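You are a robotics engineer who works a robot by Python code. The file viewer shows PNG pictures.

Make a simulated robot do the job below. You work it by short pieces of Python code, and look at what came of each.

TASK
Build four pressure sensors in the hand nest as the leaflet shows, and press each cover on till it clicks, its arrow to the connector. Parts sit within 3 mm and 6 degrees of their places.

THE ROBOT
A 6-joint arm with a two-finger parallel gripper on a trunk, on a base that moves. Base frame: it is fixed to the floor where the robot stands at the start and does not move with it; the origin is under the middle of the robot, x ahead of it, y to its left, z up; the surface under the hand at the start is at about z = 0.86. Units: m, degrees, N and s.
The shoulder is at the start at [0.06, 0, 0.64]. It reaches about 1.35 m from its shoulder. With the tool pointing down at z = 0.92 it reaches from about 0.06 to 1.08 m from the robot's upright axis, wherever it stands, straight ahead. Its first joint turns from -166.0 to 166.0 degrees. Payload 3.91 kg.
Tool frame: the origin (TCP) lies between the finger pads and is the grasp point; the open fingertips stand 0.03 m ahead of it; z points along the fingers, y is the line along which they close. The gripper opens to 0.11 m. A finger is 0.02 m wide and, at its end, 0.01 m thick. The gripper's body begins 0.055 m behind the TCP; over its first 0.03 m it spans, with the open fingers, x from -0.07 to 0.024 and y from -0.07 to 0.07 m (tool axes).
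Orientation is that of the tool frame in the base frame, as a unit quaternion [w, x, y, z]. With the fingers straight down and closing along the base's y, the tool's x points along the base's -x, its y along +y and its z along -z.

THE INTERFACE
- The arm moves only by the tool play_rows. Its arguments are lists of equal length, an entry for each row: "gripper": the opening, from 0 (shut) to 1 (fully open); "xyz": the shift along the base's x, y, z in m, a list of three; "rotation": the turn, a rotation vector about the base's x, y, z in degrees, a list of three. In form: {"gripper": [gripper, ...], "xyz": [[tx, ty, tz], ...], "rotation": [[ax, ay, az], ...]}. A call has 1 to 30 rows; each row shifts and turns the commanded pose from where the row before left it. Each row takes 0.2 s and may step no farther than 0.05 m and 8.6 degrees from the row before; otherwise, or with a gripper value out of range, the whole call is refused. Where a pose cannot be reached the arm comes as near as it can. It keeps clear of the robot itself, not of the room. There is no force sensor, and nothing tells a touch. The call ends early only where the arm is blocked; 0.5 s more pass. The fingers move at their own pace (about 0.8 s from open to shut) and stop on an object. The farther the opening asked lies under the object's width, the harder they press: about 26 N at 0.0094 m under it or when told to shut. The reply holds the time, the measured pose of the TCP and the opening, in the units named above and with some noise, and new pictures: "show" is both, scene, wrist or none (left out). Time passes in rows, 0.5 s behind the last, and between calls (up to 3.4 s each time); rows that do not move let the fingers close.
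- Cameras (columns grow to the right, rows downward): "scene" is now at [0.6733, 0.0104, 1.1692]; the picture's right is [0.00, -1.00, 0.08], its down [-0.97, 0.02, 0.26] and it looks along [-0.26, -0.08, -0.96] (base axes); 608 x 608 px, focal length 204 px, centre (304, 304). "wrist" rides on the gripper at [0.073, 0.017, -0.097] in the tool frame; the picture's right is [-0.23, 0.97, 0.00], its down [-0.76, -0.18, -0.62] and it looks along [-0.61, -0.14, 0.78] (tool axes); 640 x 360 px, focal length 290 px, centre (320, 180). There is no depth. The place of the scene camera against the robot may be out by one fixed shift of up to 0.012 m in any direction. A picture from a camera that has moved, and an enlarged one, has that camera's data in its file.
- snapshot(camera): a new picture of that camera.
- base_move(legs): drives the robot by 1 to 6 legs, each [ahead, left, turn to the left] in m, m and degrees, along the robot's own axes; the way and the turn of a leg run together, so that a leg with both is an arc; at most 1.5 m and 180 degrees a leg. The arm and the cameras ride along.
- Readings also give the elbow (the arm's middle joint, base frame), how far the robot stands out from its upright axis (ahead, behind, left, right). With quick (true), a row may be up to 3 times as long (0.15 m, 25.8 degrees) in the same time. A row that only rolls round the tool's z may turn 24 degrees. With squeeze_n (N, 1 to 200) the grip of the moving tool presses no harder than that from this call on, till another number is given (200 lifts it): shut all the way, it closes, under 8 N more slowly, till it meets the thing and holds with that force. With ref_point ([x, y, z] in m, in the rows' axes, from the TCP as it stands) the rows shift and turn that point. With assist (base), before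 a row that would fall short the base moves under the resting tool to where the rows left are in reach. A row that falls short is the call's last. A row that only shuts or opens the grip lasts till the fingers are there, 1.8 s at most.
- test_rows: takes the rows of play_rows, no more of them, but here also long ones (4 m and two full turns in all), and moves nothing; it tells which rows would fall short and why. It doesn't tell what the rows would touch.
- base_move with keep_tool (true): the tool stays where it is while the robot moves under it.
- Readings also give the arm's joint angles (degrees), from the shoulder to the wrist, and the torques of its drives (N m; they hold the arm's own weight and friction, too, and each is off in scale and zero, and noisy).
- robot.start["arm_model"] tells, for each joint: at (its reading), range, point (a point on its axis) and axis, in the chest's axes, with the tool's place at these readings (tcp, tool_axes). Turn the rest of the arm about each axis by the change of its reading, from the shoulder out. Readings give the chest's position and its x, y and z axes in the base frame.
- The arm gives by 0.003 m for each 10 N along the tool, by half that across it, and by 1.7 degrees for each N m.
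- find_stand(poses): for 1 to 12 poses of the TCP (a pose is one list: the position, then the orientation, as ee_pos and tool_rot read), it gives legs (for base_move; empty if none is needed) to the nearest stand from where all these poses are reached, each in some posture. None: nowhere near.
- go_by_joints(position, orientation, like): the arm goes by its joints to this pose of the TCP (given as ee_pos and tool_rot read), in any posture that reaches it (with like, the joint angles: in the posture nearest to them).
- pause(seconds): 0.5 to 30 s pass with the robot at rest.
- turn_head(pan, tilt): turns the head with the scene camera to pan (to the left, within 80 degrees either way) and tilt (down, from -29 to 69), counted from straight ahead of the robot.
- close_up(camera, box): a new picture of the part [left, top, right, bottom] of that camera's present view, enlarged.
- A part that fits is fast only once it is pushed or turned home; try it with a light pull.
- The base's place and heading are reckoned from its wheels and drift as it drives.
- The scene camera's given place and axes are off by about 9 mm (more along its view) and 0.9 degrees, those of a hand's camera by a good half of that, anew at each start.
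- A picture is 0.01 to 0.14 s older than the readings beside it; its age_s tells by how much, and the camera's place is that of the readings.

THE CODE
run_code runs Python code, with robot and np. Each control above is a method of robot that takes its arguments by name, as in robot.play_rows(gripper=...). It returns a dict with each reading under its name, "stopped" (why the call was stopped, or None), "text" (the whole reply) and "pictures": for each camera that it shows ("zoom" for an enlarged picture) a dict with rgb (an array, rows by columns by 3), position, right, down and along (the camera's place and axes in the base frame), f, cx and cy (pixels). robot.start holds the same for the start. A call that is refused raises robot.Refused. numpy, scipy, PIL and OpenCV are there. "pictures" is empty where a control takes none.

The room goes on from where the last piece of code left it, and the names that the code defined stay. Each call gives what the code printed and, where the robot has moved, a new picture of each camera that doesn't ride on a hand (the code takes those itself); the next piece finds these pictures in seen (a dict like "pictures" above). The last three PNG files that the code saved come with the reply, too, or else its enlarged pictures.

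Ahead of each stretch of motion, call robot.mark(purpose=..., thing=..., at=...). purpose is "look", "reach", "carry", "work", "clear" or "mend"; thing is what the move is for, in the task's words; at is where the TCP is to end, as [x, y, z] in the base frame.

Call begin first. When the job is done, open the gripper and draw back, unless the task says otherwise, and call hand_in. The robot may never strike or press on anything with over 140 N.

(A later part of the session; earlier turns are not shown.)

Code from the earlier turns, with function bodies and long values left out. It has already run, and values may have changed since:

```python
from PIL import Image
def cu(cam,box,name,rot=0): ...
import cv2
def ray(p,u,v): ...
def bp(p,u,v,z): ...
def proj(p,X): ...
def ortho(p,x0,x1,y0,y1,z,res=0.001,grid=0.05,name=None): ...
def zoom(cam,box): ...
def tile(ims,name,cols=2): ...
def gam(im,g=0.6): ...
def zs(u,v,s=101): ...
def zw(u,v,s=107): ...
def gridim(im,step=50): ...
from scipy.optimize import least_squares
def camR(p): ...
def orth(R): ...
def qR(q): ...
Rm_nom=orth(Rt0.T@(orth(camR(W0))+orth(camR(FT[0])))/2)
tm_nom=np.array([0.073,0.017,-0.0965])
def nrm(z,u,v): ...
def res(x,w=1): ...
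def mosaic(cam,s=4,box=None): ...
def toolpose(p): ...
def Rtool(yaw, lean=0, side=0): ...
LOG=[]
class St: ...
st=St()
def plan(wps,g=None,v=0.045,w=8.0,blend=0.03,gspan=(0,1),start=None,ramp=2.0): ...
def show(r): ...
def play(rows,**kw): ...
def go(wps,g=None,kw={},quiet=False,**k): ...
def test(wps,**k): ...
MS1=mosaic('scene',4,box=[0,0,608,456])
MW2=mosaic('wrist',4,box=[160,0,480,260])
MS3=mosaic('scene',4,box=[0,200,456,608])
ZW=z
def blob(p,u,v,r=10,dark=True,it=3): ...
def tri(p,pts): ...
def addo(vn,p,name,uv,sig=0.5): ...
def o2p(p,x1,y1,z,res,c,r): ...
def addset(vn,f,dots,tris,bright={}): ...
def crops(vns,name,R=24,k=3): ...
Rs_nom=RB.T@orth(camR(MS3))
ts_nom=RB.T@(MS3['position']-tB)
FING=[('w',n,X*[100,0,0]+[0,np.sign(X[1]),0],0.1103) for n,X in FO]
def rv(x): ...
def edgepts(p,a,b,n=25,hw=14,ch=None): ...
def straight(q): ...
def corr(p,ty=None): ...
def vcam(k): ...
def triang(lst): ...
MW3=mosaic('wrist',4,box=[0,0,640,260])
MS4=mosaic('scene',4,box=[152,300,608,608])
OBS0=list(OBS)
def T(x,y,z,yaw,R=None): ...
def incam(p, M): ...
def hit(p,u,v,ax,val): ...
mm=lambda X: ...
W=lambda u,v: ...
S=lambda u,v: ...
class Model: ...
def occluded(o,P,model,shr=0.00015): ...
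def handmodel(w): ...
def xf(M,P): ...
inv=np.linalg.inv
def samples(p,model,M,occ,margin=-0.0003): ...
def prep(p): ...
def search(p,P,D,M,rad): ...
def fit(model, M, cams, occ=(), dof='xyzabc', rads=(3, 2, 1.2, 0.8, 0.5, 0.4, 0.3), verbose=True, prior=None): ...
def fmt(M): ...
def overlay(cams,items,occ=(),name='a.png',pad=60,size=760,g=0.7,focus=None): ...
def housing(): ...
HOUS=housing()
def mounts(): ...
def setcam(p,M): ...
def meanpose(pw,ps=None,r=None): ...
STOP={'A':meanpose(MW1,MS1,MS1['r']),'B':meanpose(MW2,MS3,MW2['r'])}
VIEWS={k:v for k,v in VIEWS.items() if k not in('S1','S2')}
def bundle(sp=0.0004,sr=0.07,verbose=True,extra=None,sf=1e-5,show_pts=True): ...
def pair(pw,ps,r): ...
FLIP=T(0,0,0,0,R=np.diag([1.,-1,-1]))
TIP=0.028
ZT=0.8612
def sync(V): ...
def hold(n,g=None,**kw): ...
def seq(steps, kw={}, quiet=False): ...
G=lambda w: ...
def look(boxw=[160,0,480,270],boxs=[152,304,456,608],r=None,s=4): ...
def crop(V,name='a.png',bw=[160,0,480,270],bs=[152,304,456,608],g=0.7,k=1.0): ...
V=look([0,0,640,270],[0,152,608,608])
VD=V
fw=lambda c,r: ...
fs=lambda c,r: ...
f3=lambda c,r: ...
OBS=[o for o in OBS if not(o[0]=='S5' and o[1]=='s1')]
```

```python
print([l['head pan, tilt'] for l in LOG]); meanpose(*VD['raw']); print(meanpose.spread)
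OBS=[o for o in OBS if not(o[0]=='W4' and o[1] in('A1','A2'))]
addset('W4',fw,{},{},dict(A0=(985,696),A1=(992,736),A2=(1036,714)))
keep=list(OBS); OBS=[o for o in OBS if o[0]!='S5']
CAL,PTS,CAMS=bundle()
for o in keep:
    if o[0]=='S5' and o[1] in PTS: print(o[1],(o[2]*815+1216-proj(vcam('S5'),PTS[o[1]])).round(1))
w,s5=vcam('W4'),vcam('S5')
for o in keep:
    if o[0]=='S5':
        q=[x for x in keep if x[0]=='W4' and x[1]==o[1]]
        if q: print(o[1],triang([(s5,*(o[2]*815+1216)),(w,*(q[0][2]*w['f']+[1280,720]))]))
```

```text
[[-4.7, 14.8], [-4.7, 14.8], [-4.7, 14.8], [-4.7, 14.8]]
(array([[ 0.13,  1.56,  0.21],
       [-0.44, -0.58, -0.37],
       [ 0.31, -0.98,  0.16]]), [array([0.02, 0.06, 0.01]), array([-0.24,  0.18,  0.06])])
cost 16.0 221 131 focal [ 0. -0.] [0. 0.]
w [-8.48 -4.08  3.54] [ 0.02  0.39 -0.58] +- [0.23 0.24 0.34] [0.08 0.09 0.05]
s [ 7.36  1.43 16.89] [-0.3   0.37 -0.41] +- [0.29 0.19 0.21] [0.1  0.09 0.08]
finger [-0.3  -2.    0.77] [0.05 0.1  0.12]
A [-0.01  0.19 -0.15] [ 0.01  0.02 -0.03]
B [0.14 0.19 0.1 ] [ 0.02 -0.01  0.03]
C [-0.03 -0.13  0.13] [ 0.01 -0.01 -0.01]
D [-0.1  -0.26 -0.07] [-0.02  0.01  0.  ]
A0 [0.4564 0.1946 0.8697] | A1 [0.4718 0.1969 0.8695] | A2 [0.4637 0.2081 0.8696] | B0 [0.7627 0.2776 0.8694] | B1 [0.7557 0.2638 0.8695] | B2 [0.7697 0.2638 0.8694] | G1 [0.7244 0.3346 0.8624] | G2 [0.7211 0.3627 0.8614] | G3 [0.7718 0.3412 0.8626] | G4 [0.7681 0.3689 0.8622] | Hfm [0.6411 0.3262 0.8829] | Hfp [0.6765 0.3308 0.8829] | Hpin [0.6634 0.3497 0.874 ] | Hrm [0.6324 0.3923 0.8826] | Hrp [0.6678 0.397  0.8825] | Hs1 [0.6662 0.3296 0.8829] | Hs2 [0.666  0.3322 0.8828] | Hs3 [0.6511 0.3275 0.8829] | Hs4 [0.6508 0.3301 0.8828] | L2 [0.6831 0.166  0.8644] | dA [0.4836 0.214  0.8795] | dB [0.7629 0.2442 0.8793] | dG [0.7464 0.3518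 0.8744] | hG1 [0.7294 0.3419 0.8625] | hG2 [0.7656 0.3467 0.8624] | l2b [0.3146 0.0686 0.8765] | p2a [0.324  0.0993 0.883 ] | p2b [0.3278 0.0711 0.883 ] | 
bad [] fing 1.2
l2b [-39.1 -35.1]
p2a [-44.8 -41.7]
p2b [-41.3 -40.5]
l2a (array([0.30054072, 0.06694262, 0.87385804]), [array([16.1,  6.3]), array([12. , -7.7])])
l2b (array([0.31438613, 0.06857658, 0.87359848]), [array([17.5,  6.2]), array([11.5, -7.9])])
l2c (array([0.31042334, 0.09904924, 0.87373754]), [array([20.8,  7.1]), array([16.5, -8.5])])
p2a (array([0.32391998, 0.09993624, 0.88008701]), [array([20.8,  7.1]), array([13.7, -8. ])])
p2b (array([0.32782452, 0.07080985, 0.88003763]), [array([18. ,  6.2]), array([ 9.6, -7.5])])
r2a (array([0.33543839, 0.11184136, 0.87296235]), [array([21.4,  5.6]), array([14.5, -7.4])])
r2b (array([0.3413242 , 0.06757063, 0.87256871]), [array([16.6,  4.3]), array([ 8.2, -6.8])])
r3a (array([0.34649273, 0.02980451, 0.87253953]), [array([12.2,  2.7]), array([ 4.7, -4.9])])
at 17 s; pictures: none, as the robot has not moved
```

```python
OBS=keep+[o for o in OBS0 if o[0]=='S1']; VIEWS['S1']=(MS1,'A','s')
FING=[f if len(f)==5 else f+(Rtool(277.3),) for f in FING]
def bundle(sp=0.0004,sr=0.07,verbose=True,extra=None,sf=1e-5,show_pts=True):
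    from collections import Counter
    cnt=Counter(o[1] for o in OBS)
    names=sorted(k for k in cnt if cnt[k]>1); poses=sorted({v[1] for v in VIEWS.values()})
    ob=[o for o in OBS if o[1] in names]
    P0=[]
    for nme in names:
        if nme in PTS: P0.append(PTS[nme]); continue
        o=[o for o in ob if o[1]==nme][0]; p=VIEWS[o[0]][0]
        P0.append(bp(corr(p),*(o[2]*p['f']+[p['cx'],p['cy']]),0.875))
    n0=23; n1=n0+6*len(poses)
    x=np.r_[CAL,np.zeros(6*len(poses)),np.ravel(P0)]
    def cams(x):
        C={}; Mo={'w':T(*(tm_nom+x[:3]),0,R=Rm_nom@rv(x[3:6])),'s':T(*(ts_nom+x[6:9]),0,R=Rs_nom@rv(x[9:12]))}
        for k,(p,ps,ty) in VIEWS.items():
            e=x[n0+6*poses.index(ps):][:6]; M=STOP[ps].copy(); M[:3,3]+=e[:3]; M[:3,:3]=rv(e[3:])@M[:3,:3]; M=M@Mo[ty]
            C[k]=(M[:3,3]+(x[15:18] if ty=='s' else 0),M[:3,:3])
        return C
    vi=[o[0] for o in ob]; pi=[names.index(o[1]) for o in ob]; N=np.array([o[2] for o in ob]); SG=np.array([o[3] for o in ob])
    isw=np.array([VIEWS[k][2]=='w' for k in vi])
    def res(x):
        C=cams(x); P=x[n1:].reshape(-1,3)
        T_=np.array([C[k][0] for k in vi]); R=np.array([C[k][1] for k in vi])
        fs=np.where(isw,1+x[21],1+x[22])[:,None]
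        c=np.einsum('nji,nj->ni',R,P[pi]-T_); o=list(((c[:,:2]/c[:,2:]*fs-N)/SG[:,None]).ravel())
        Rw=Rm_nom@rv(x[3:6]); Rs=Rs_nom@rv(x[9:12])
        for ty,n,sg,w,Rt in FING:
            X=np.array([sg[0]*(0.01+x[12]),sg[1]*(w/2+x[14]),0.03+x[13]])
            if ty=='w': c=Rw.T@(X-tm_nom-x[:3]); s_=0.00012; f=1+x[21]
            else: c=Rs.T@(X-ts_nom-x[6:9]-Rt.T@x[15:18]); s_=0.0004; f=1+x[22]
            o+=list((c[:2]/c[2]*f-n)*c[2]/s_)
        o+=list(x[:3]/0.005)+list(x[3:6]/np.radians(0.6))+list(x[6:9]/0.009)+list(x[9:12]/np.radians(1))+[x[12]/0.001,(x[13]+0.002)/0.0001,x[14]/0.001]+list(x[15:18]/0.007)+list(x[18:21]/np.radians(0.5))+list(x[21:23]/sf)
        E=x[n0:n1].reshape(-1,6); o+=list((E[:,:3]/sp).ravel())+list((E[:,3:]/np.radians(sr)).ravel())
        if extra: o+=list(extra(dict(zip(names,P))))
        return np.array(o)
    s=least_squares(res,x,x_scale=0.001,loss='soft_l1',f_scale=2.0,max_nfev=60)
    x=s.x; sd=np.sqrt(np.diag(np.linalg.inv(s.jac.T@s.jac)))
    if verbose:
        print('cost',round(s.cost,1),len(s.fun),len(x),'focal',x[21:23].round(4),sd[21:23].round(4))
        print('w',(x[:3]*1e3).round(2),np.degrees(x[3:6]).round(2),'+-',(sd[:3]*1e3).round(2),np.degrees(sd[3:6]).round(2))
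        print('s',(x[6:9]*1e3).round(2),np.degrees(x[9:12]).round(2),'+-',(sd[6:9]*1e3).round(2),np.degrees(sd[9:12]).round(2),'shift',mm(x[15:18]),mm(sd[15:18]))
        print('finger',(x[12:15]*1e3).round(2),(sd[12:15]*1e3).round(2))
        for i,k in enumerate(poses): print(k,(x[n0+6*i:][:3]*1e3).round(2),np.degrees(x[n0+6*i+3:][:3]).round(2))
        if show_pts:
            for i,k in enumerate(names): print(k,x[n1+3*i:][:3].round(4),end=' | ')
        print('\nbad',[(vi[i],names[pi[i]],s.fun[2*i:2*i+2].round(1)) for i in range(len(vi)) if np.abs(s.fun[2*i:2*i+2]).max()>3],'fing',np.abs(s.fun[2*len(vi):][:2*len(FING)]).max().round(1))
    return x[:n0],dict(zip(names,x[n1:].reshape(-1,3))),cams(x)
CAL,PTS,CAMS=bundle()
```

```text
cost 19.7 293 173 focal [0. 0.] [0. 0.]
w [-8.44 -3.99  3.57] [-0.    0.36 -0.59] +- [0.22 0.22 0.3 ] [0.08 0.08 0.05]
s [ 6.83 -3.58 11.65] [-0.3   0.43 -0.43] +- [0.25 0.21 6.25] [0.09 0.07 0.07] shift [-5.02 -1.19 -5.26] [0.2  0.12 6.25]
finger [-0.3  -2.    0.77] [0.05 0.1  0.11]
A [ 0.11  0.26 -0.28] [ 0.02  0.01 -0.02]
B [0.08 0.16 0.04] [ 0.02 -0.03  0.02]
C [ 0.11 -0.12  0.12] [ 0.01 -0.01 -0.  ]
D [-0.33 -0.3   0.11] [-0.02  0.02  0.  ]
A0 [0.4568 0.1946 0.8694] | A1 [0.4721 0.1969 0.8692] | A2 [0.464  0.2081 0.8692] | B0 [0.7629 0.2776 0.8694] | B1 [0.756  0.2638 0.8695] | B2 [0.7699 0.2638 0.8694] | G1 [0.7246 0.3347 0.8624] | G2 [0.7213 0.3627 0.8614] | G3 [0.772  0.3412 0.8626] | G4 [0.7683 0.3689 0.8622] | Hfm [0.6413 0.3262 0.8828] | Hfp [0.6766 0.3308 0.8829] | Hpin [0.6635 0.3498 0.874 ] | Hrm [0.6325 0.3924 0.8826] | Hrp [0.6679 0.397  0.8825] | Hs1 [0.6664 0.3297 0.8828] | Hs2 [0.6661 0.3322 0.8827] | Hs3 [0.6512 0.3275 0.8828] | Hs4 [0.6509 0.3301 0.8827] | L1 [0.4957 0.1274 0.8666] | L2 [0.6836 0.166  0.8644] | dA [0.4839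 0.2139 0.8792] | dB [0.7631 0.2442 0.8793] | dG [0.7465 0.3518 0.8744] | dG2 [ 0.3699 -0.2198  0.8742] | hG1 [0.7296 0.342  0.8624] | hG2 [0.7658 0.3468 0.8624] | l2a [0.3008 0.066  0.8757] | l2b [0.3146 0.0678 0.8756] | l2c [0.3106 0.0975 0.8756] | l3b [ 0.3256 -0.0106  0.876 ] | l3c [0.3214 0.0185 0.8758] | l3d [0.3092 0.0184 0.8766] | p2a [0.3241 0.0986 0.882 ] | p2b [0.3279 0.0703 0.8821] | p3a [0.3353 0.0203 0.8826] | r2a [0.3353 0.1103 0.8754] | r2b [0.3411 0.0675 0.8752] | r3a [0.3459 0.0309 0.8753] | s1 [0.4017 0.2216 0.8758] | s3 [ 0.4456 -0.1083  0.8757] | s4 [ 0.332  -0.124   0.8754] | 
bad [] fing 1.2
at 17 s; pictures: none, as the robot has not moved
```

```python
def pair(pw,ps,r):
    Mt=meanpose(pw,ps,r); Mw,Ms=mounts(); w=r['width']; prep(pw); cams=[setcam(pw,Mt@Mw)]
    if ps is not None:
        prep(ps); M=Mt@Ms; M[:3,3]+=CAL[15:18]; cams.append(setcam(ps,M))
    return dict(Mt=Mt,cams=cams,hand=(handmodel(w),Mt),w=w,raw=(pw,ps,r))
VD=pair(*VD['raw'])
mid=(PTS['p2a']+PTS['p2b'])/2
M2=T(mid[0],mid[1],0.8755,187.6)@T(-0.036,0,0,0)
w=incam(vcam('W4'),M2); s5=incam(vcam('S5'),M2)
W=lambda u,v:(w,*fw(u,v)); S=lambda u,v:(s5,*fs(u,v))
loc=lambda k:mm(xf(inv(M2),PTS[k]))
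for k in ['p2a','p2b','p3a','r2a','r2b','r3a','l2a','l2b','l2c','s1','s3','s4']: print(k,loc(k))
for nm,uv in dict(r1_rear_o=(203,256),r1_rear_i=(265,254),r1b_rear_i=(633,234),r1b_rear_o=(690,232),r2_rear_o=(964,217),r2_rear_i=(1013,215),r2b_rear_i=(1313,201),r2b_rear_o=(1360,197),r3_o=(1584,184),st1_a=(318,133),st1_b=(567,124),st2_a=(1089,105),st2_b=(1291,98),st2_front=(1079,162)).items(): print(nm,mm(hit(*S(*uv),2,0)))
for nm,uv in dict(r2_f_i=(457,255),r2b_f_o=(229,308),st3_f=(221,595),r1_front_o=(967,134)).items(): print(nm,mm(hit(*W(*uv),2,0)))
print('shoulder',mm(triang([W(411,537),S(988,233)])[0]),mm(triang([W(254,568),S(1351,214)])[0]),triang([W(451,264),S(974,603)]))
print('top',triang([W(474,270),S(940,602)]))
```

```text
p2a [ 36.01 -14.25   6.54]
p2b [35.99 14.25  6.59]
p3a [35.25 64.84  7.08]
r2a [ 23.29 -24.42  -0.09]
r2b [23.25 18.76 -0.27]
r3a [23.28 55.7  -0.19]
l2a [63.35 14.96  0.17]
l2b [49.5  14.94  0.11]
l2c [ 49.48 -14.96   0.09]
s1 [ -57.23 -125.97    0.35]
s3 [-5.7090e+01  2.0691e+02  2.0000e-01]
s4 [ 5.7550e+01  2.0742e+02 -1.0000e-01]
r1_rear_o [ -28.98 -104.37    0.  ]
r1_rear_i [-28.84 -98.53   0.  ]
r1b_rear_i [-28.89 -61.55   0.  ]
r1b_rear_o [-28.76 -55.47   0.  ]
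r2_rear_o [-28.81 -24.78   0.  ]
r2_rear_i [-28.74 -19.    -0.  ]
r2b_rear_i [-28.47  18.3    0.  ]
r2b_rear_o [-28.67  24.4    0.  ]
r3_o [-28.82  55.02   0.  ]
st1_a [-41.78 -91.83   0.  ]
st1_b [-41.76 -68.08   0.  ]
st2_a [-41.73 -12.37   0.  ]
st2_b [-41.67  11.68   0.  ]
st2_front [-34.96 -12.26   0.  ]
r2_f_i [ 23.22 -18.07   0.  ]
r2b_f_o [23.36 25.48  0.  ]
st3_f [-34.55  67.85   0.  ]
r1_front_o [  23.29 -104.48    0.  ]
shoulder [-21.72  -3.26   2.67] [-22.8   43.27  -0.99] (array([ 0.02335463, -0.01895912,  0.00476089]), [array([ 1.5, -0.9]), array([2.5, 0.7])])
top (array([ 0.02192788, -0.02320114,  0.00536111]), [array([ 5.9, -3.2]), array([9.6, 2.9])])
at 17 s; pictures: none, as the robot has not moved
```

```python
for nm,uv in dict(pa=(414,188),pb=(398,167),pc=(258,228),pd=(240,208)).items(): print(nm,mm(hit(*W(*uv),2,0)))
for nm,uv in dict(pa=(960,625),pb=(988,622),pc=(972,613),pd=(1149,602),pe=(1165,591)).items(): print(nm,mm(hit(*S(*uv),2,0)))
print('stop2 front-bottom',mm(hit(*W(555,533),2,0)),mm(hit(*W(451,551),2,0)))
def nest(pk=(0,1,2,3),stop=(-41.7,-35.2),pin=(36,2.5)):
    m=Model()
    for k in pk:
        y=80*k
        for sg in(1,-1):
            m.box(-28.8,23.3,y+sg*18.6,y+sg*24.5,0,4,'b'); m.box(-27.5,22,y+sg*20,y+sg*23.1,0,6)
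            m.cyl(pin[0],y+sg*14.25,pin[1],0,4,sil=False); m.circle(pin[0],y+sg*14.25,0,pin[1],12)
        m.box(stop[0],stop[1],y-12,y+12,0,4,'b'); m.box(stop[0]+1.4,stop[1]-1.4,y-10.6,y+10.6,0,6)
        m.poly([(63.4,y-15),(49.5,y-15),(49.5,y+15),(63.4,y+15)],0.1,closed=False)
    return m
NEST=nest(); MN=M2@T(0,-0.08,0,0)
V=VD
MHh=fit(HOUS,V['Mt']@T(0,0,0.0405,0)@FLIP,V['cams'],[V['hand']])
print('in hand',fmt(inv(V['Mt']@FLIP)@MHh))
MN=fit(NEST,MN,V['cams'],[V['hand'],(HOUS,MHh)],rads=(1.2,0.8,0.5,0.4,0.3))
overlay(V['cams'][:1],[(NEST,MN),(HOUS,MHh)],[V['hand']],name='a.png',size=1500)
overlay(V['cams'][1:],[(NEST,MN),(HOUS,MHh)],[V['hand']],name='b.png',size=1500)
```

```text
pa [ 34.73 -16.35   0.  ]
pb [ 38.23 -15.44   0.  ]
pc [34.57 12.19  0.  ]
pd [38.1  13.15  0.  ]
pa [ 35.07 -16.76   0.  ]
pb [ 35.11 -12.69   0.  ]
pc [ 33.02 -15.31   0.  ]
pd [34.81 11.3   0.  ]
pe [32.98 13.34  0.  ]
stop2 front-bottom [-34.59 -10.93   0.  ] [-34.26  12.49   0.  ]
fit xyz [352.98 168.31 899.8 ] yaw 187.56 pitch 0.10 roll 0.03 n [393, 105] of 533 inl 422 rms 0.10
in hand xyz [-4.000e-02 -2.000e-02 -3.864e+01] yaw 0.26 pitch -0.11 roll -0.28
fit xyz [351.28 168.68 875.02] yaw 187.60 pitch -0.21 roll 0.02 n [312, 278] of 597 inl 504 rms 0.09
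at 17 s; pictures: none, as the robot has not moved
```

```python
import os
overlay(V['cams'][:1],[(NEST,MN),(HOUS,MHh)],[V['hand']],name='o1.png',size=1500)
overlay(V['cams'][1:],[(NEST,MN),(HOUS,MHh)],[V['hand']],name='o2.png',size=1500)
print(os.listdir('.'))
```

```text
['a1.png', 'now.json', '.link', 's0.png', '.new', 'a.png', '.mark', 'c.png', 's.png', 'w.png', '.shown', 'o1.png', 'a0.png', 'printed.txt', 'w0.png', 'o2.png', 'pics', 'b.png']
at 17 s; pictures: none, as the robot has not moved
```

```python
def tile(ims,name,cols=2):
    cols=min(cols,len(ims))
    h=max(i.shape[0] for i in ims); w=max(i.shape[1] for i in ims)
    rows=(len(ims)+cols-1)//cols
    o=np.zeros((rows*h,cols*w,3),np.uint8)
    for k,i in enumerate(ims):
        o[(k//cols)*h:(k//cols)*h+i.shape[0],(k%cols)*w:(k%cols)*w+i.shape[1]]=i
    Image.fromarray(o).save(name)
overlay(V['cams'][:1],[(NEST,MN),(HOUS,MHh)],[V['hand']],name='a.png',size=1500)
overlay(V['cams'][1:],[(NEST,MN),(HOUS,MHh)],[V['hand']],name='b.png',size=1500)
```

```text
at 17 s; pictures: a.png, b.png
```

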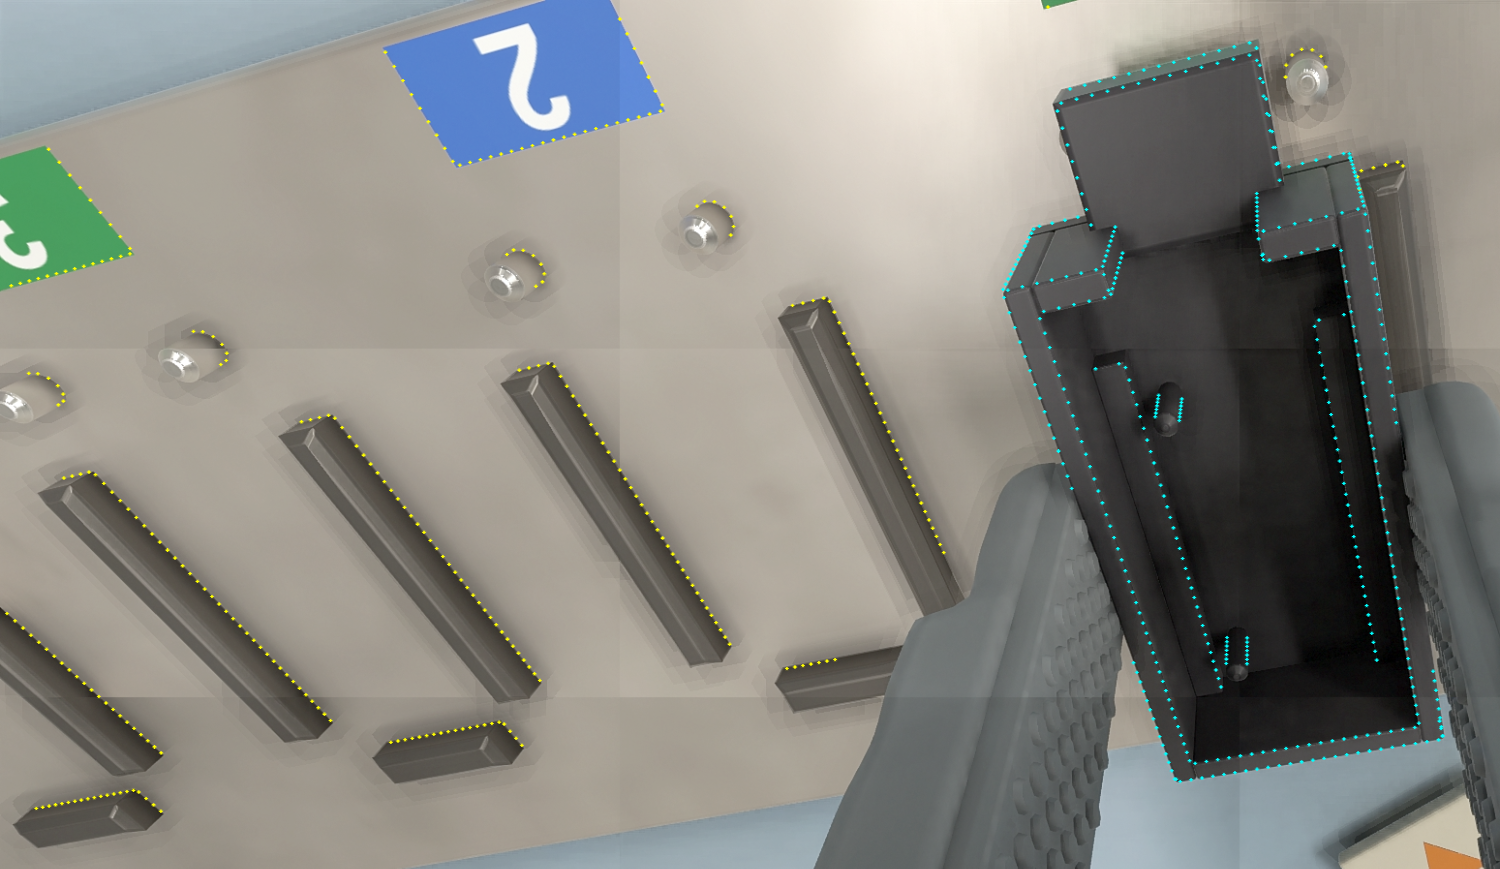

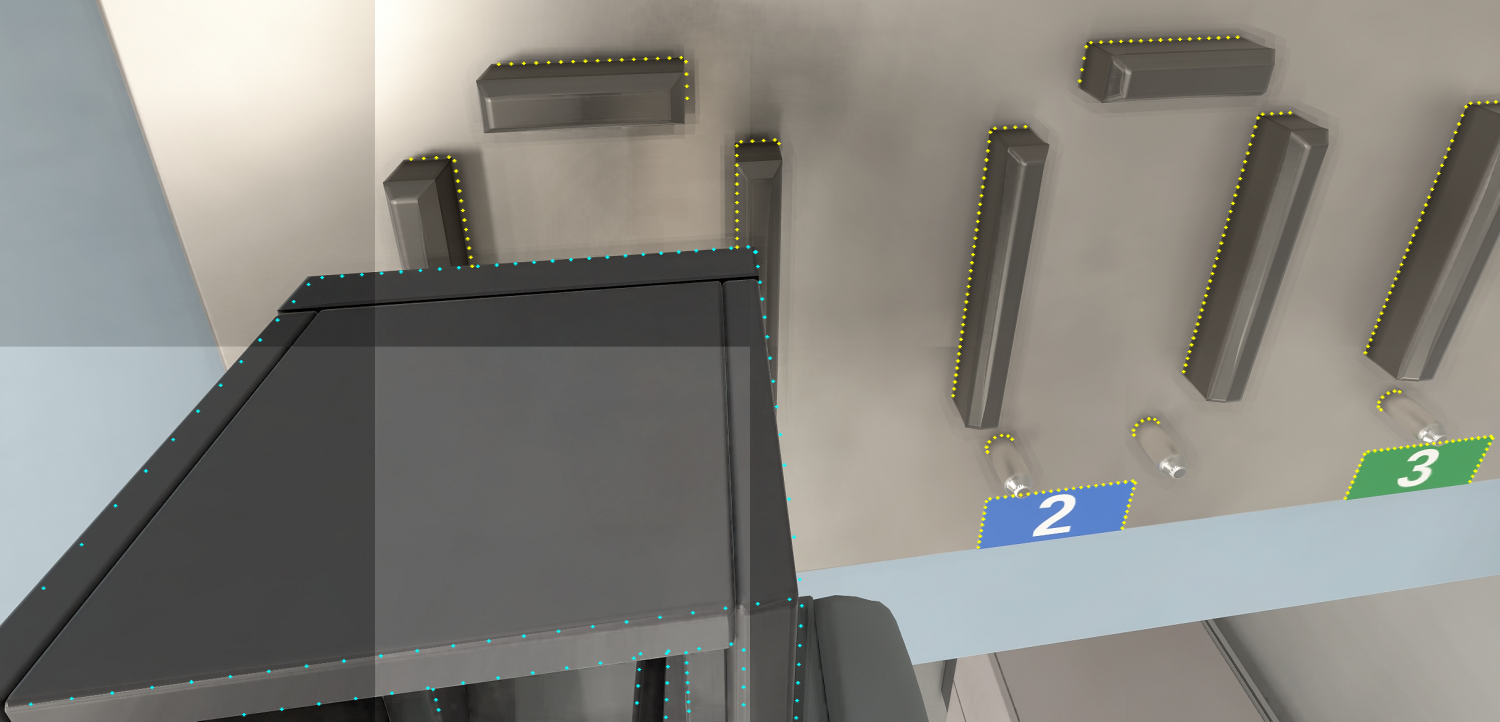

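```python
def tgt(V,Mheld,Mgoal):
    M=Mgoal@inv(Mheld)@V['Mt']; return M[:3,3],M[:3,:3]
POCK=lambda MN,k:MN@T(-0.00085,0.08*k,0,0)
sync(V); p,R=tgt(V,MHh,POCK(MN,0)); print(p,fmt(T(*p,0,R=R)@FLIP))
HinT=inv(V['Mt'])@MHh
r=seq([('go',[(p+[0,0,0.009],R)],dict(v=0.012,ramp=1)),('go',[(p+[0,0,-0.0006],R)],dict(v=0.005,ramp=1))])
V=look([0,0,480,270],[152,304,608,608])
MHh=fit(HOUS,V['Mt']@HinT,V['cams'],[V['hand']]); MN=fit(NEST,MN,V['cams'],[V['hand'],(HOUS,MHh)],rads=(2,1.2,0.8,0.5,0.4,0.3))
print('rel',fmt(inv(POCK(MN,0))@MHh),'| in hand',fmt(inv(V['Mt']@FLIP)@MHh))
overlay(V['cams'],[(NEST,MN),(HOUS,MHh)],[V['hand']],name='a.png',size=800,focus=[1],pad=150)
```

```text
[0.35212929 0.1689807  0.91365877] xyz [352.13 168.98 913.66] yaw 187.34 pitch -0.11 roll 0.30
6 rows
t 19.0 pos [0.3519, 0.1699, 0.9146] cmd [0.3521 0.169  0.9131] w 0.0348 stop None
 rot err [-0.03 -0.09 -0.  ] q [2.5, -13.0, 0.0, 119.0, -0.3, 73.9, -9.7] tq [-0.1, -10.35, 0.29, -18.3, -0.16, -0.06, -0.01] out [0.634, 0.305, 0.305, 0.305] elbow [-0.1876, 0.1908, 1.2297]
tool xyz [352.12 169.29 914.45] yaw 187.35 pitch 0.02 roll 0.21 w 0.0348
fit xyz [352.23 169.25 875.75] yaw 187.49 pitch 0.05 roll 0.14 n [404, 105] of 529 inl 432 rms 0.09
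fit xyz [351.22 168.6  875.  ] yaw 187.56 pitch -0.37 roll 0.04 n [258, 139] of 409 inl 376 rms 0.10
rel xyz [-0.23 -0.51  0.75] yaw 359.94 pitch 0.42 roll 0.10 | in hand xyz [ -0.09  -0.09 -38.7 ] yaw 0.14 pitch 0.03 roll -0.07
at 19 s; pictures: scene, a.png
```

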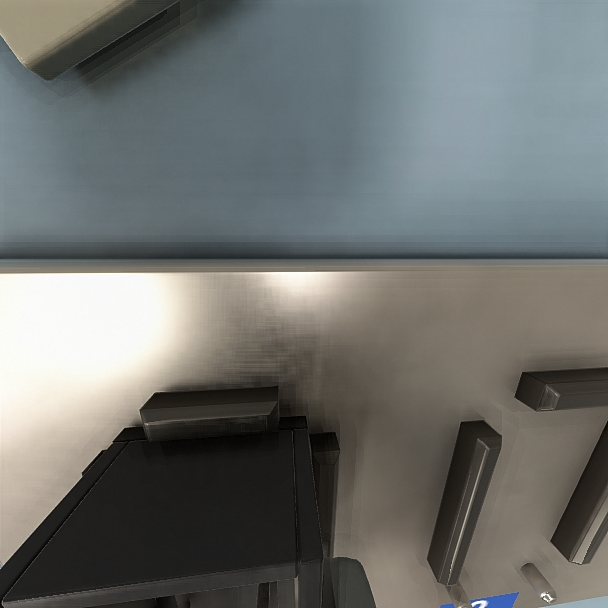

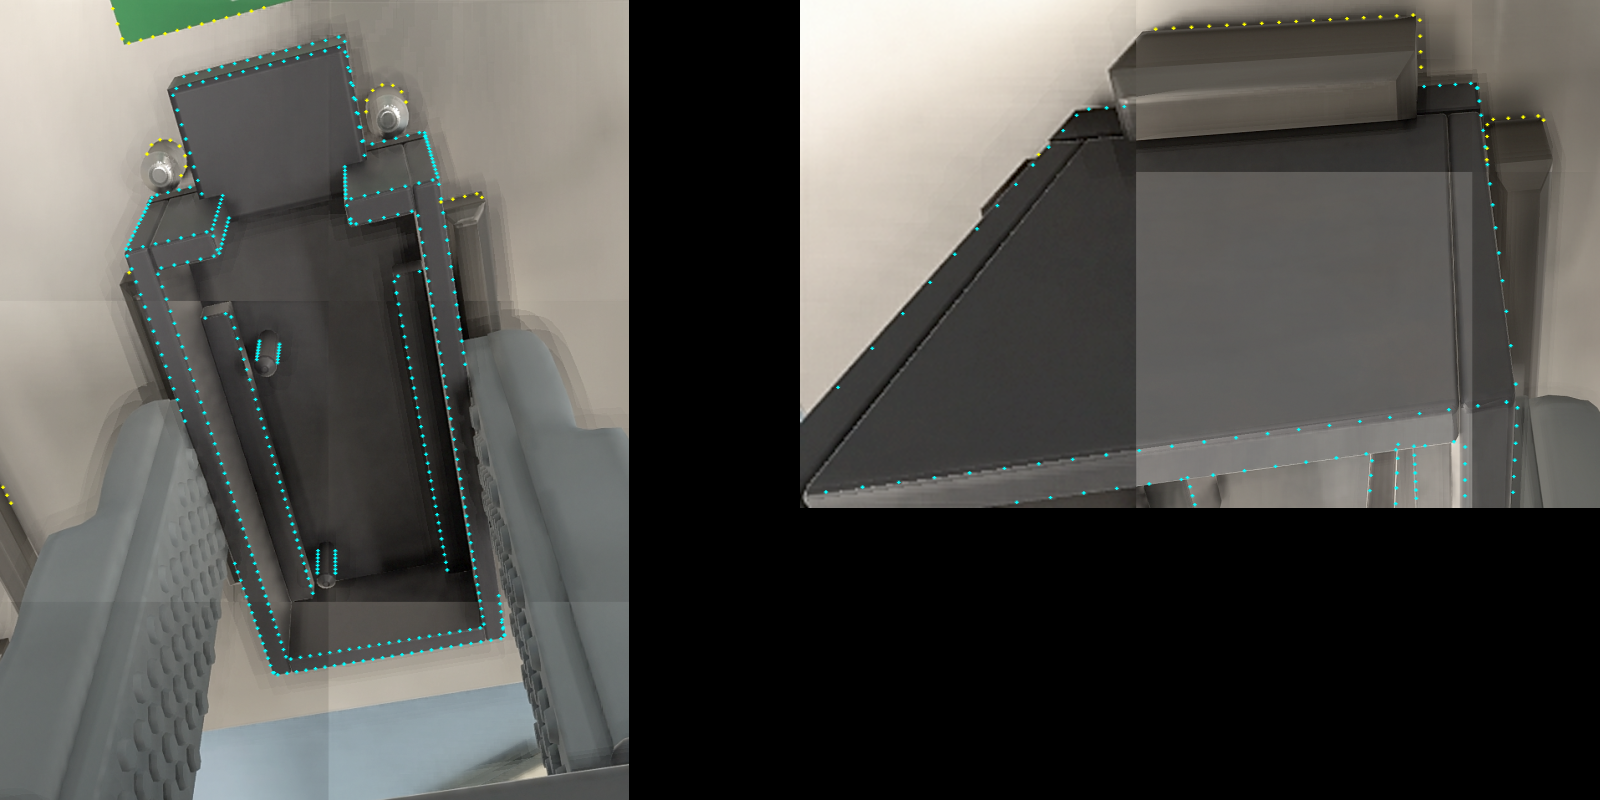

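```python
MH_=[None]*4; MH_[0]=MHh.copy()
w2=vcam('W2'); zc=dict(ZW); zc.update({k:w2[k] for k in('position','right','down','along')})
nW=np.array([np.cos(np.radians(7.6)),np.sin(np.radians(7.6)),0])
e=[bp(w2,*q,ZT) for q in edgepts(MW2,[780,10],[1160,910],hw=20,n=4)]+[bp(vcam('S3'),*q,ZT) for q in edgepts(MS3,[400.5*4,20],[343*4,2410],hw=25,n=8)]
print([(x[1].round(2),(x@nW).round(4)) for x in e])
for (u,v),zs_ in [((1178,378),[0]),((1203,505),[0]),((1125,388),[.06,.1,.15]),((1148,512),[.06,.1,.15])]: print([(bp(zc,u/2,v/2,z)@nW).round(4) for z in zs_])
print('port',PTS['dG']@nW,'cover',PTS['dB']@nW)
Mw,Ms=mounts(); wt=setcam(MW2,Mw)
print('body corners',mm(hit(wt,110*2,560*2,2,-0.055)),mm(hit(wt,1262*2,400*2,2,-0.055)))
s3=vcam('S3')
for nm,(c,r_) in dict(C2=(590,316),R3=(686,330),C3=(812,281),C4=(962,285),R4=(1145,222)).items():
    X=bp(s3,*o2p(MS3,1.0,0.5,0.873,0.0007,c,r_),ZT+0.007); print(nm,X.round(3),(X@nW).round(3))
z=zw(300,225,1)
Image.fromarray(cv2.resize(gam(ZW['rgb'][170:280,520:640],1.2),None,fx=8,fy=8,interpolation=cv2.INTER_CUBIC)).save('a.png')
```

```text
[(np.float64(0.34), np.float64(0.8295)), (np.float64(0.41), np.float64(0.8293)), (np.float64(0.52), np.float64(0.8291)), (np.float64(0.68), np.float64(0.8287)), (np.float64(0.68), np.float64(0.8285)), (np.float64(0.62), np.float64(0.829)), (np.float64(0.54), np.float64(0.8291)), (np.float64(0.44), np.float64(0.8291)), (np.float64(0.33), np.float64(0.8293)), (np.float64(0.17), np.float64(0.8294)), (np.float64(-0.02), np.float64(0.8296)), (np.float64(-0.3), np.float64(0.8299))]
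[np.float64(0.83)]
[np.float64(0.8333)]
[np.float64(0.8496), np.float64(0.8442), np.float64(0.8374)]
[np.float64(0.8542), np.float64(0.8486), np.float64(0.8416)]
port 0.7865152261387192 cover 0.7887348561345993
body corners [ 19.4  -59.76 -55.  ] [ 19.22  58.73 -55.  ]
C2 [0.779 0.092 0.868] 0.784
R3 [0.77  0.027 0.868] 0.767
C3 [ 0.805 -0.059  0.868] 0.79
C4 [ 0.803 -0.162  0.868] 0.775
R4 [ 0.848 -0.289  0.868] 0.802
at 19 s; pictures: a.png
```

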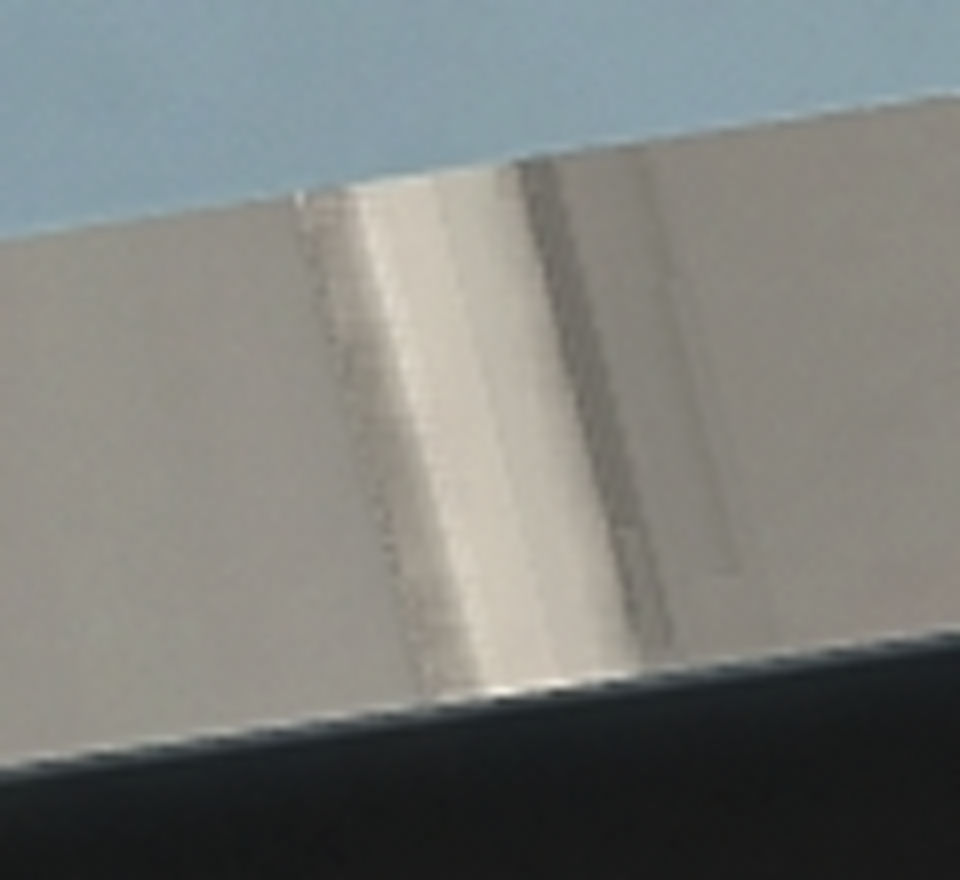

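```python
VC=pair(MW3,MS4,MW3['r'])
def orthoM(p,M,x0,x1,y0,y1,z,res=0.05,g=0.8):
    # top view in the object's frame (mm): x to the right, y up
    xs=np.arange(x0,x1,res)+res/2; ys=np.arange(y1,y0,-res)-res/2
    X=np.stack(list(np.meshgrid(xs,ys))+[np.full((len(ys),len(xs)),z)],-1)/1e3
    uv=proj(p,xf(M,X)).astype(np.float32); im=gam(cv2.remap(p['rgb'],uv[...,0]-.5,uv[...,1]-.5,cv2.INTER_CUBIC),g)
    for x in np.arange(np.ceil(x0/5)*5,x1,5):
        for y in np.arange(np.ceil(y0/5)*5,y1,5): cv2.drawMarker(im,(int(round((x-x0)/res)),int(round((y1-y)/res))),(255,255,0) if x or y else (255,0,255),cv2.MARKER_CROSS,7,1)
    return im
d=PTS['hG1']-PTS['hG2']; MB=T(*PTS['dG'][:2],ZT,np.degrees(np.arctan2(d[1],d[0])))
tile([orthoM(p,MB,-30,30,-18,18,z,res=0.075) for z in (1.6,13.2) for p in VC['cams']],'a.png')
```

```text
at 19 s; pictures: a.png
```

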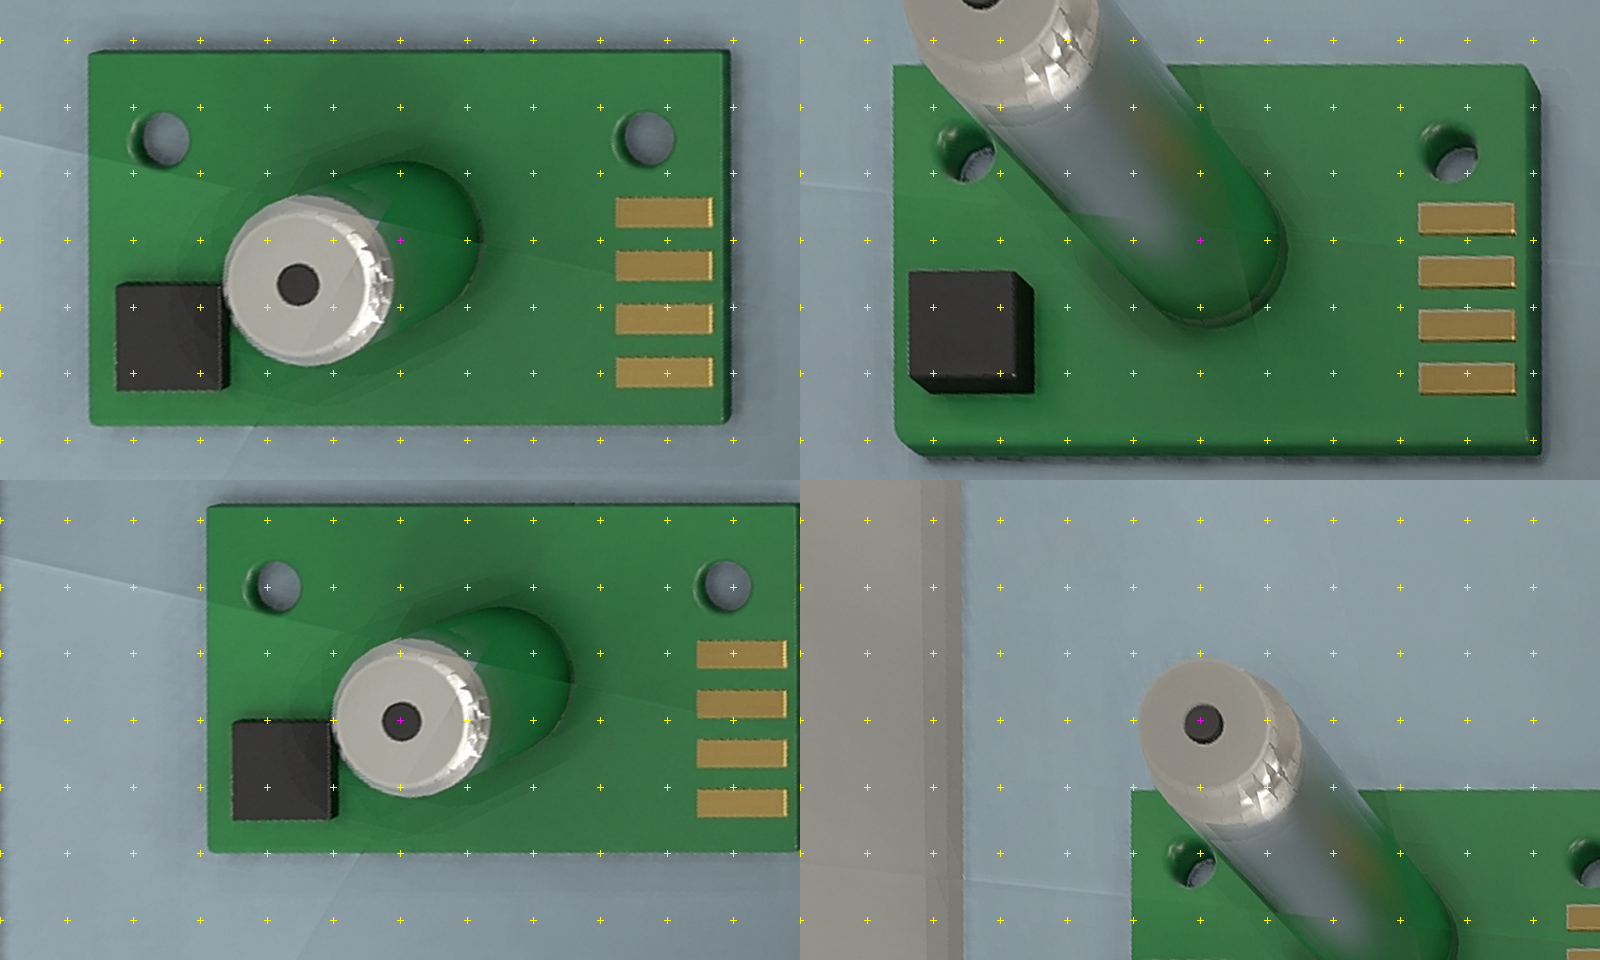

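```python
def board():
    m=Model(); m.box(-24,24,-14,14,0,1.6,'t')
    for x in(18,-18): m.circle(x,7.5,1.6,2.05,10)
    m.cyl(0,0,6,1.6,12.6); m.cyl(0,0,4.9,1.6,13.6,sil=False); m.circle(0,0,13.85,1.45,10)
    m.box(-21.5,-13.5,-11.2,-3.2,1.6,2.8,'t')
    for y in(2,-2,-6,-10): m.poly([(15.8,y-1.1),(23,y-1.1),(23,y+1.1),(15.8,y+1.1)],1.75)
    return m
BOARD=board()
MB=fit(BOARD,MB@T(0,0,-0.0007,0),VC['cams'],[VC['hand']],rads=(1.5,1,0.6,0.4,0.3))
overlay(VC['cams'],[(BOARD,MB)],[VC['hand']],name='a.png')
def attip(X,R,d=TIP): return np.array(X)-R[:,2]*d
def yawof(M): return np.degrees(np.arctan2(M[1,0],M[0,0]))%360
Rg=Rtool(yawof(MB)+90,side=4.5)
ph=attip(xf(MB,np.array([0,0,0.0066])),Rg,TIP+0.024); print(ph)
robot.mark(purpose='clear',thing='housing',at=[0.352,0.169,0.96])
sync(V); st.p[2]-=0.001
r=seq([('grip',G(0.046),1),('go',[(st.p+[0,0,0.03],None)],dict(ramp=1,v=0.02))],quiet=True)
robot.mark(purpose='reach',thing='green board',at=attip(xf(MB,np.array([0,0,0.0066])),Rg).tolist())
r=seq([('go',[(st.p+[0.02,0.01,0.025],None),(ph+[-0.025,-0.005,0.04],Rg),(ph,None)],dict(g=G(0.026)))])
V=look([160,0,480,270],[152,304,608,608])
MB=fit(BOARD,MB,V['cams'],[V['hand']])
overlay(V['cams'],[(BOARD,MB)],[V['hand']],name='b.png',pad=150)
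```

```text
fit xyz [746.38 351.85 860.71] yaw 187.68 pitch -0.23 roll -0.09 n [204, 153] of 408 inl 289 rms 0.07
[0.74236653 0.35129414 0.91914883]
16 rows
t 25.1 pos [0.742, 0.3525, 0.9184] cmd [0.7424 0.3513 0.9191] w 0.0262 stop None
 rot err [-0.38  0.01 -0.07] q [-11.1, 24.6, 0.0, 73.5, -0.7, 77.1, -86.4] tq [0.23, -51.37, 0.35, -22.05, -0.04, 0.04, 0.01] out [0.957, 0.304, 0.305, 0.305] elbow [0.1826, 0.245, 1.1594]
tool xyz [742.15 352.98 918.78] yaw 277.59 pitch -0.31 roll 4.36 w 0.0262
fit xyz [745.45 352.63 861.06] yaw 187.86 pitch -0.64 roll 0.26 n [147, 161] of 350 inl 278 rms 0.09
at 25 s; pictures: scene, a.png, b.png
```

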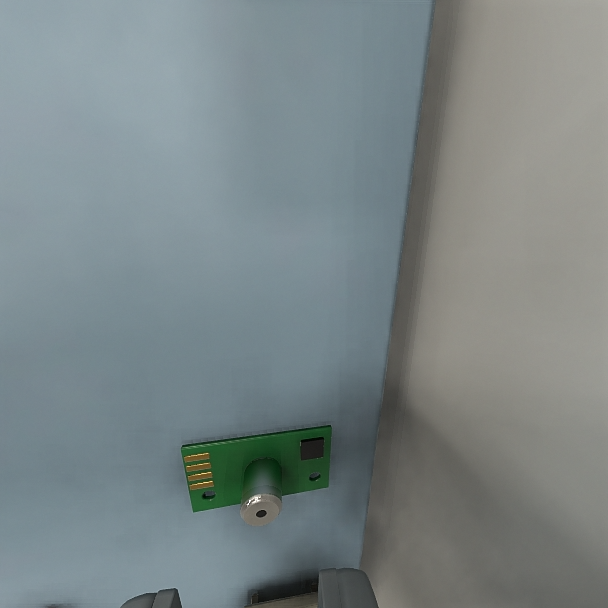

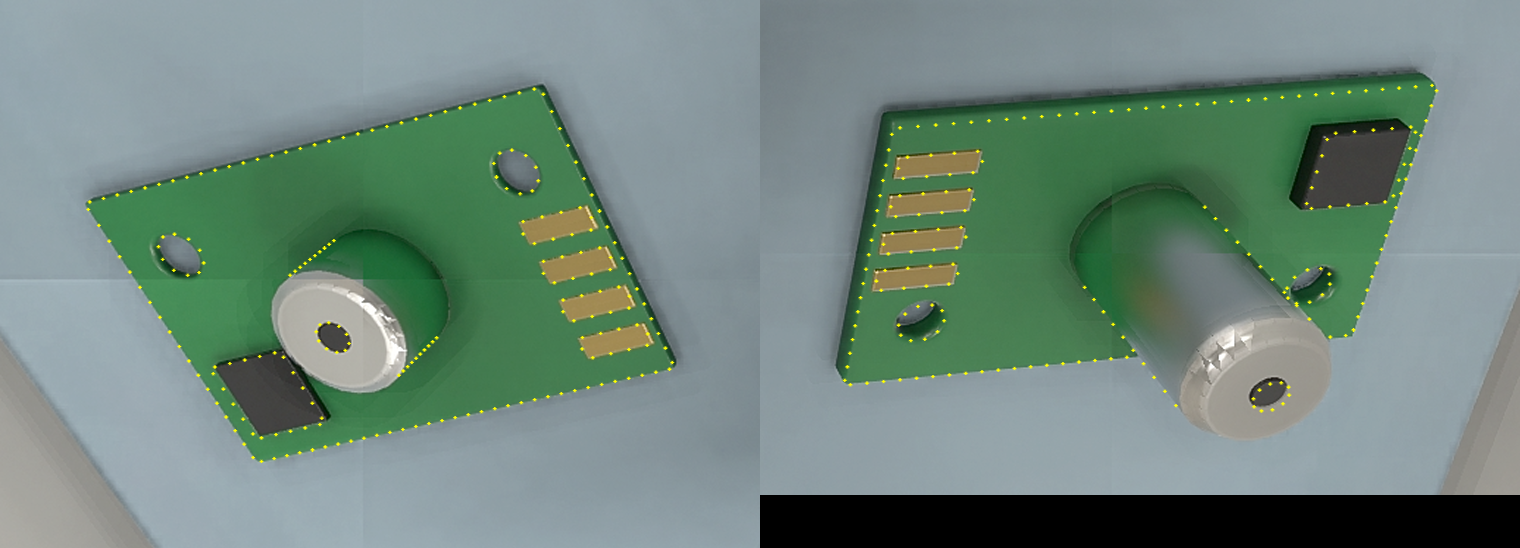

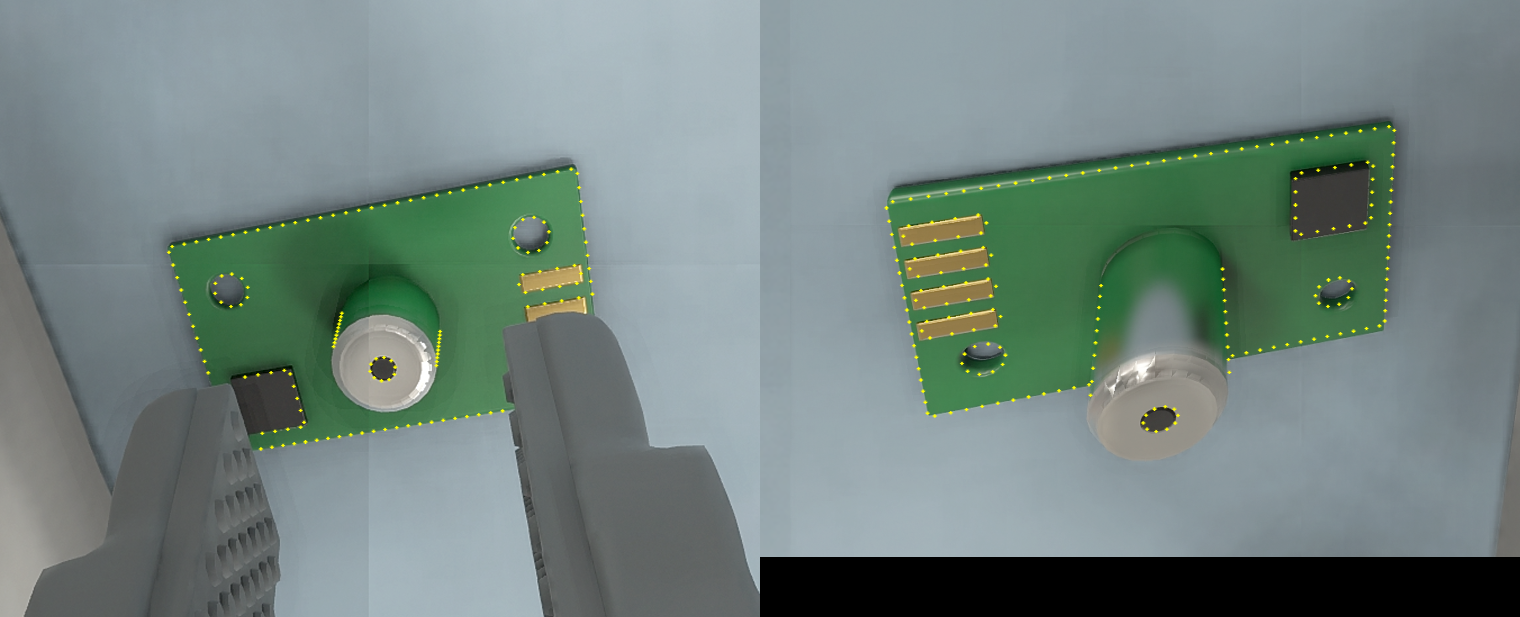

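```python
def level(M,z=None): return T(M[0,3],M[1,3],M[2,3] if z is None else z,yawof(M))
def goal(Mobj,local,R): return attip(xf(Mobj,np.array(local)/1e3),R)
MB=fit(BOARD,level(MB),V['cams'],[V['hand']],dof='xyzc',rads=(0.8,0.5,0.3))
sync(V); Rg=Rtool(yawof(MB)+90,side=4.2); pg=goal(MB,[0.3,0,6.6],Rg)
r=seq([('go',[(pg,Rg)],dict(v=0.012,ramp=1)),('grip',None,1),('grip',G(0.005),1)])
MBt=MH_[0]@T(-0.006,0,0.0072,0)
Rp=Rtool(yawof(MBt)+90); pp=goal(level(MBt),[0,0,6.6],Rp)
robot.mark(purpose='carry',thing='green board',at=pp.tolist())
r=seq([('go',[(pg+[-0.004,0,0.05],None),(pp+[0,0,0.05],Rp),(pp+[0,0,0.021],None)])])
V=look([160,0,480,270],[152,304,608,608])
MBh=fit(BOARD,level(MBt)@T(0,0,0.021,0),V['cams'],[V['hand']])
MH=fit(HOUS,level(MH_[0]),V['cams'],[V['hand'],(BOARD,MBh)],dof='xyzc')
print('in hand',fmt(inv(V['Mt']@FLIP)@MBh)); print('rel',fmt(inv(MH)@MBh))
overlay(V['cams'],[(BOARD,MBh),(HOUS,MH)],[V['hand']],name='b.png',pad=100,size=800)
```

```text
fit xyz [745.47 352.56 861.25] yaw 187.60 pitch 0.00 roll 0.00 n [148, 173] of 350 inl 284 rms 0.09
5 rows
t 26.6 pos [0.7432, 0.3508, 0.8971] cmd [0.7431 0.3522 0.8958] w 0.0109 stop None
 rot err [-0.03 -0.1  -0.06] q [-10.9, 24.8, 0.0, 75.5, -0.2, 75.0, -86.6] tq [0.63, -48.88, 0.29, -21.13, 0.05, -0.04, -0.04] out [0.958, 0.305, 0.305, 0.305] elbow [0.1861, 0.2442, 1.1596]
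14 rows
t 30.7 pos [0.3601, 0.1679, 0.9384] cmd [0.3582 0.1701 0.9386] w 0.0109 stop None
 rot err [ 0.18 -0.31 -0.11] q [2.6, -12.8, 0.0, 116.3, 0.1, 76.1, -100.0] tq [-0.33, -12.75, 0.18, -20.31, -0.09, 0.03, -0.07] out [0.578, 0.305, 0.305, 0.305] elbow [-0.1889, 0.1908, 1.23]
tool xyz [359.82 169.22 938.91] yaw 277.40 pitch 0.18 roll 0.21 w 0.0109
fit xyz [359.42 169.24 903.27] yaw 186.52 pitch -3.47 roll 3.06 n [84, 86] of 209 inl 134 rms 0.09
fit xyz [352.11 168.94 875.95] yaw 187.37 pitch 0.00 roll 0.00 n [268, 289] of 579 inl 443 rms 0.10
in hand xyz [  0.05  -0.52 -35.64] yaw 269.11 pitch -3.68 roll 3.25
rel xyz [-7.29  0.64 27.32] yaw 359.15 pitch -3.47 roll 3.06
at 31 s; pictures: scene, b.png
```

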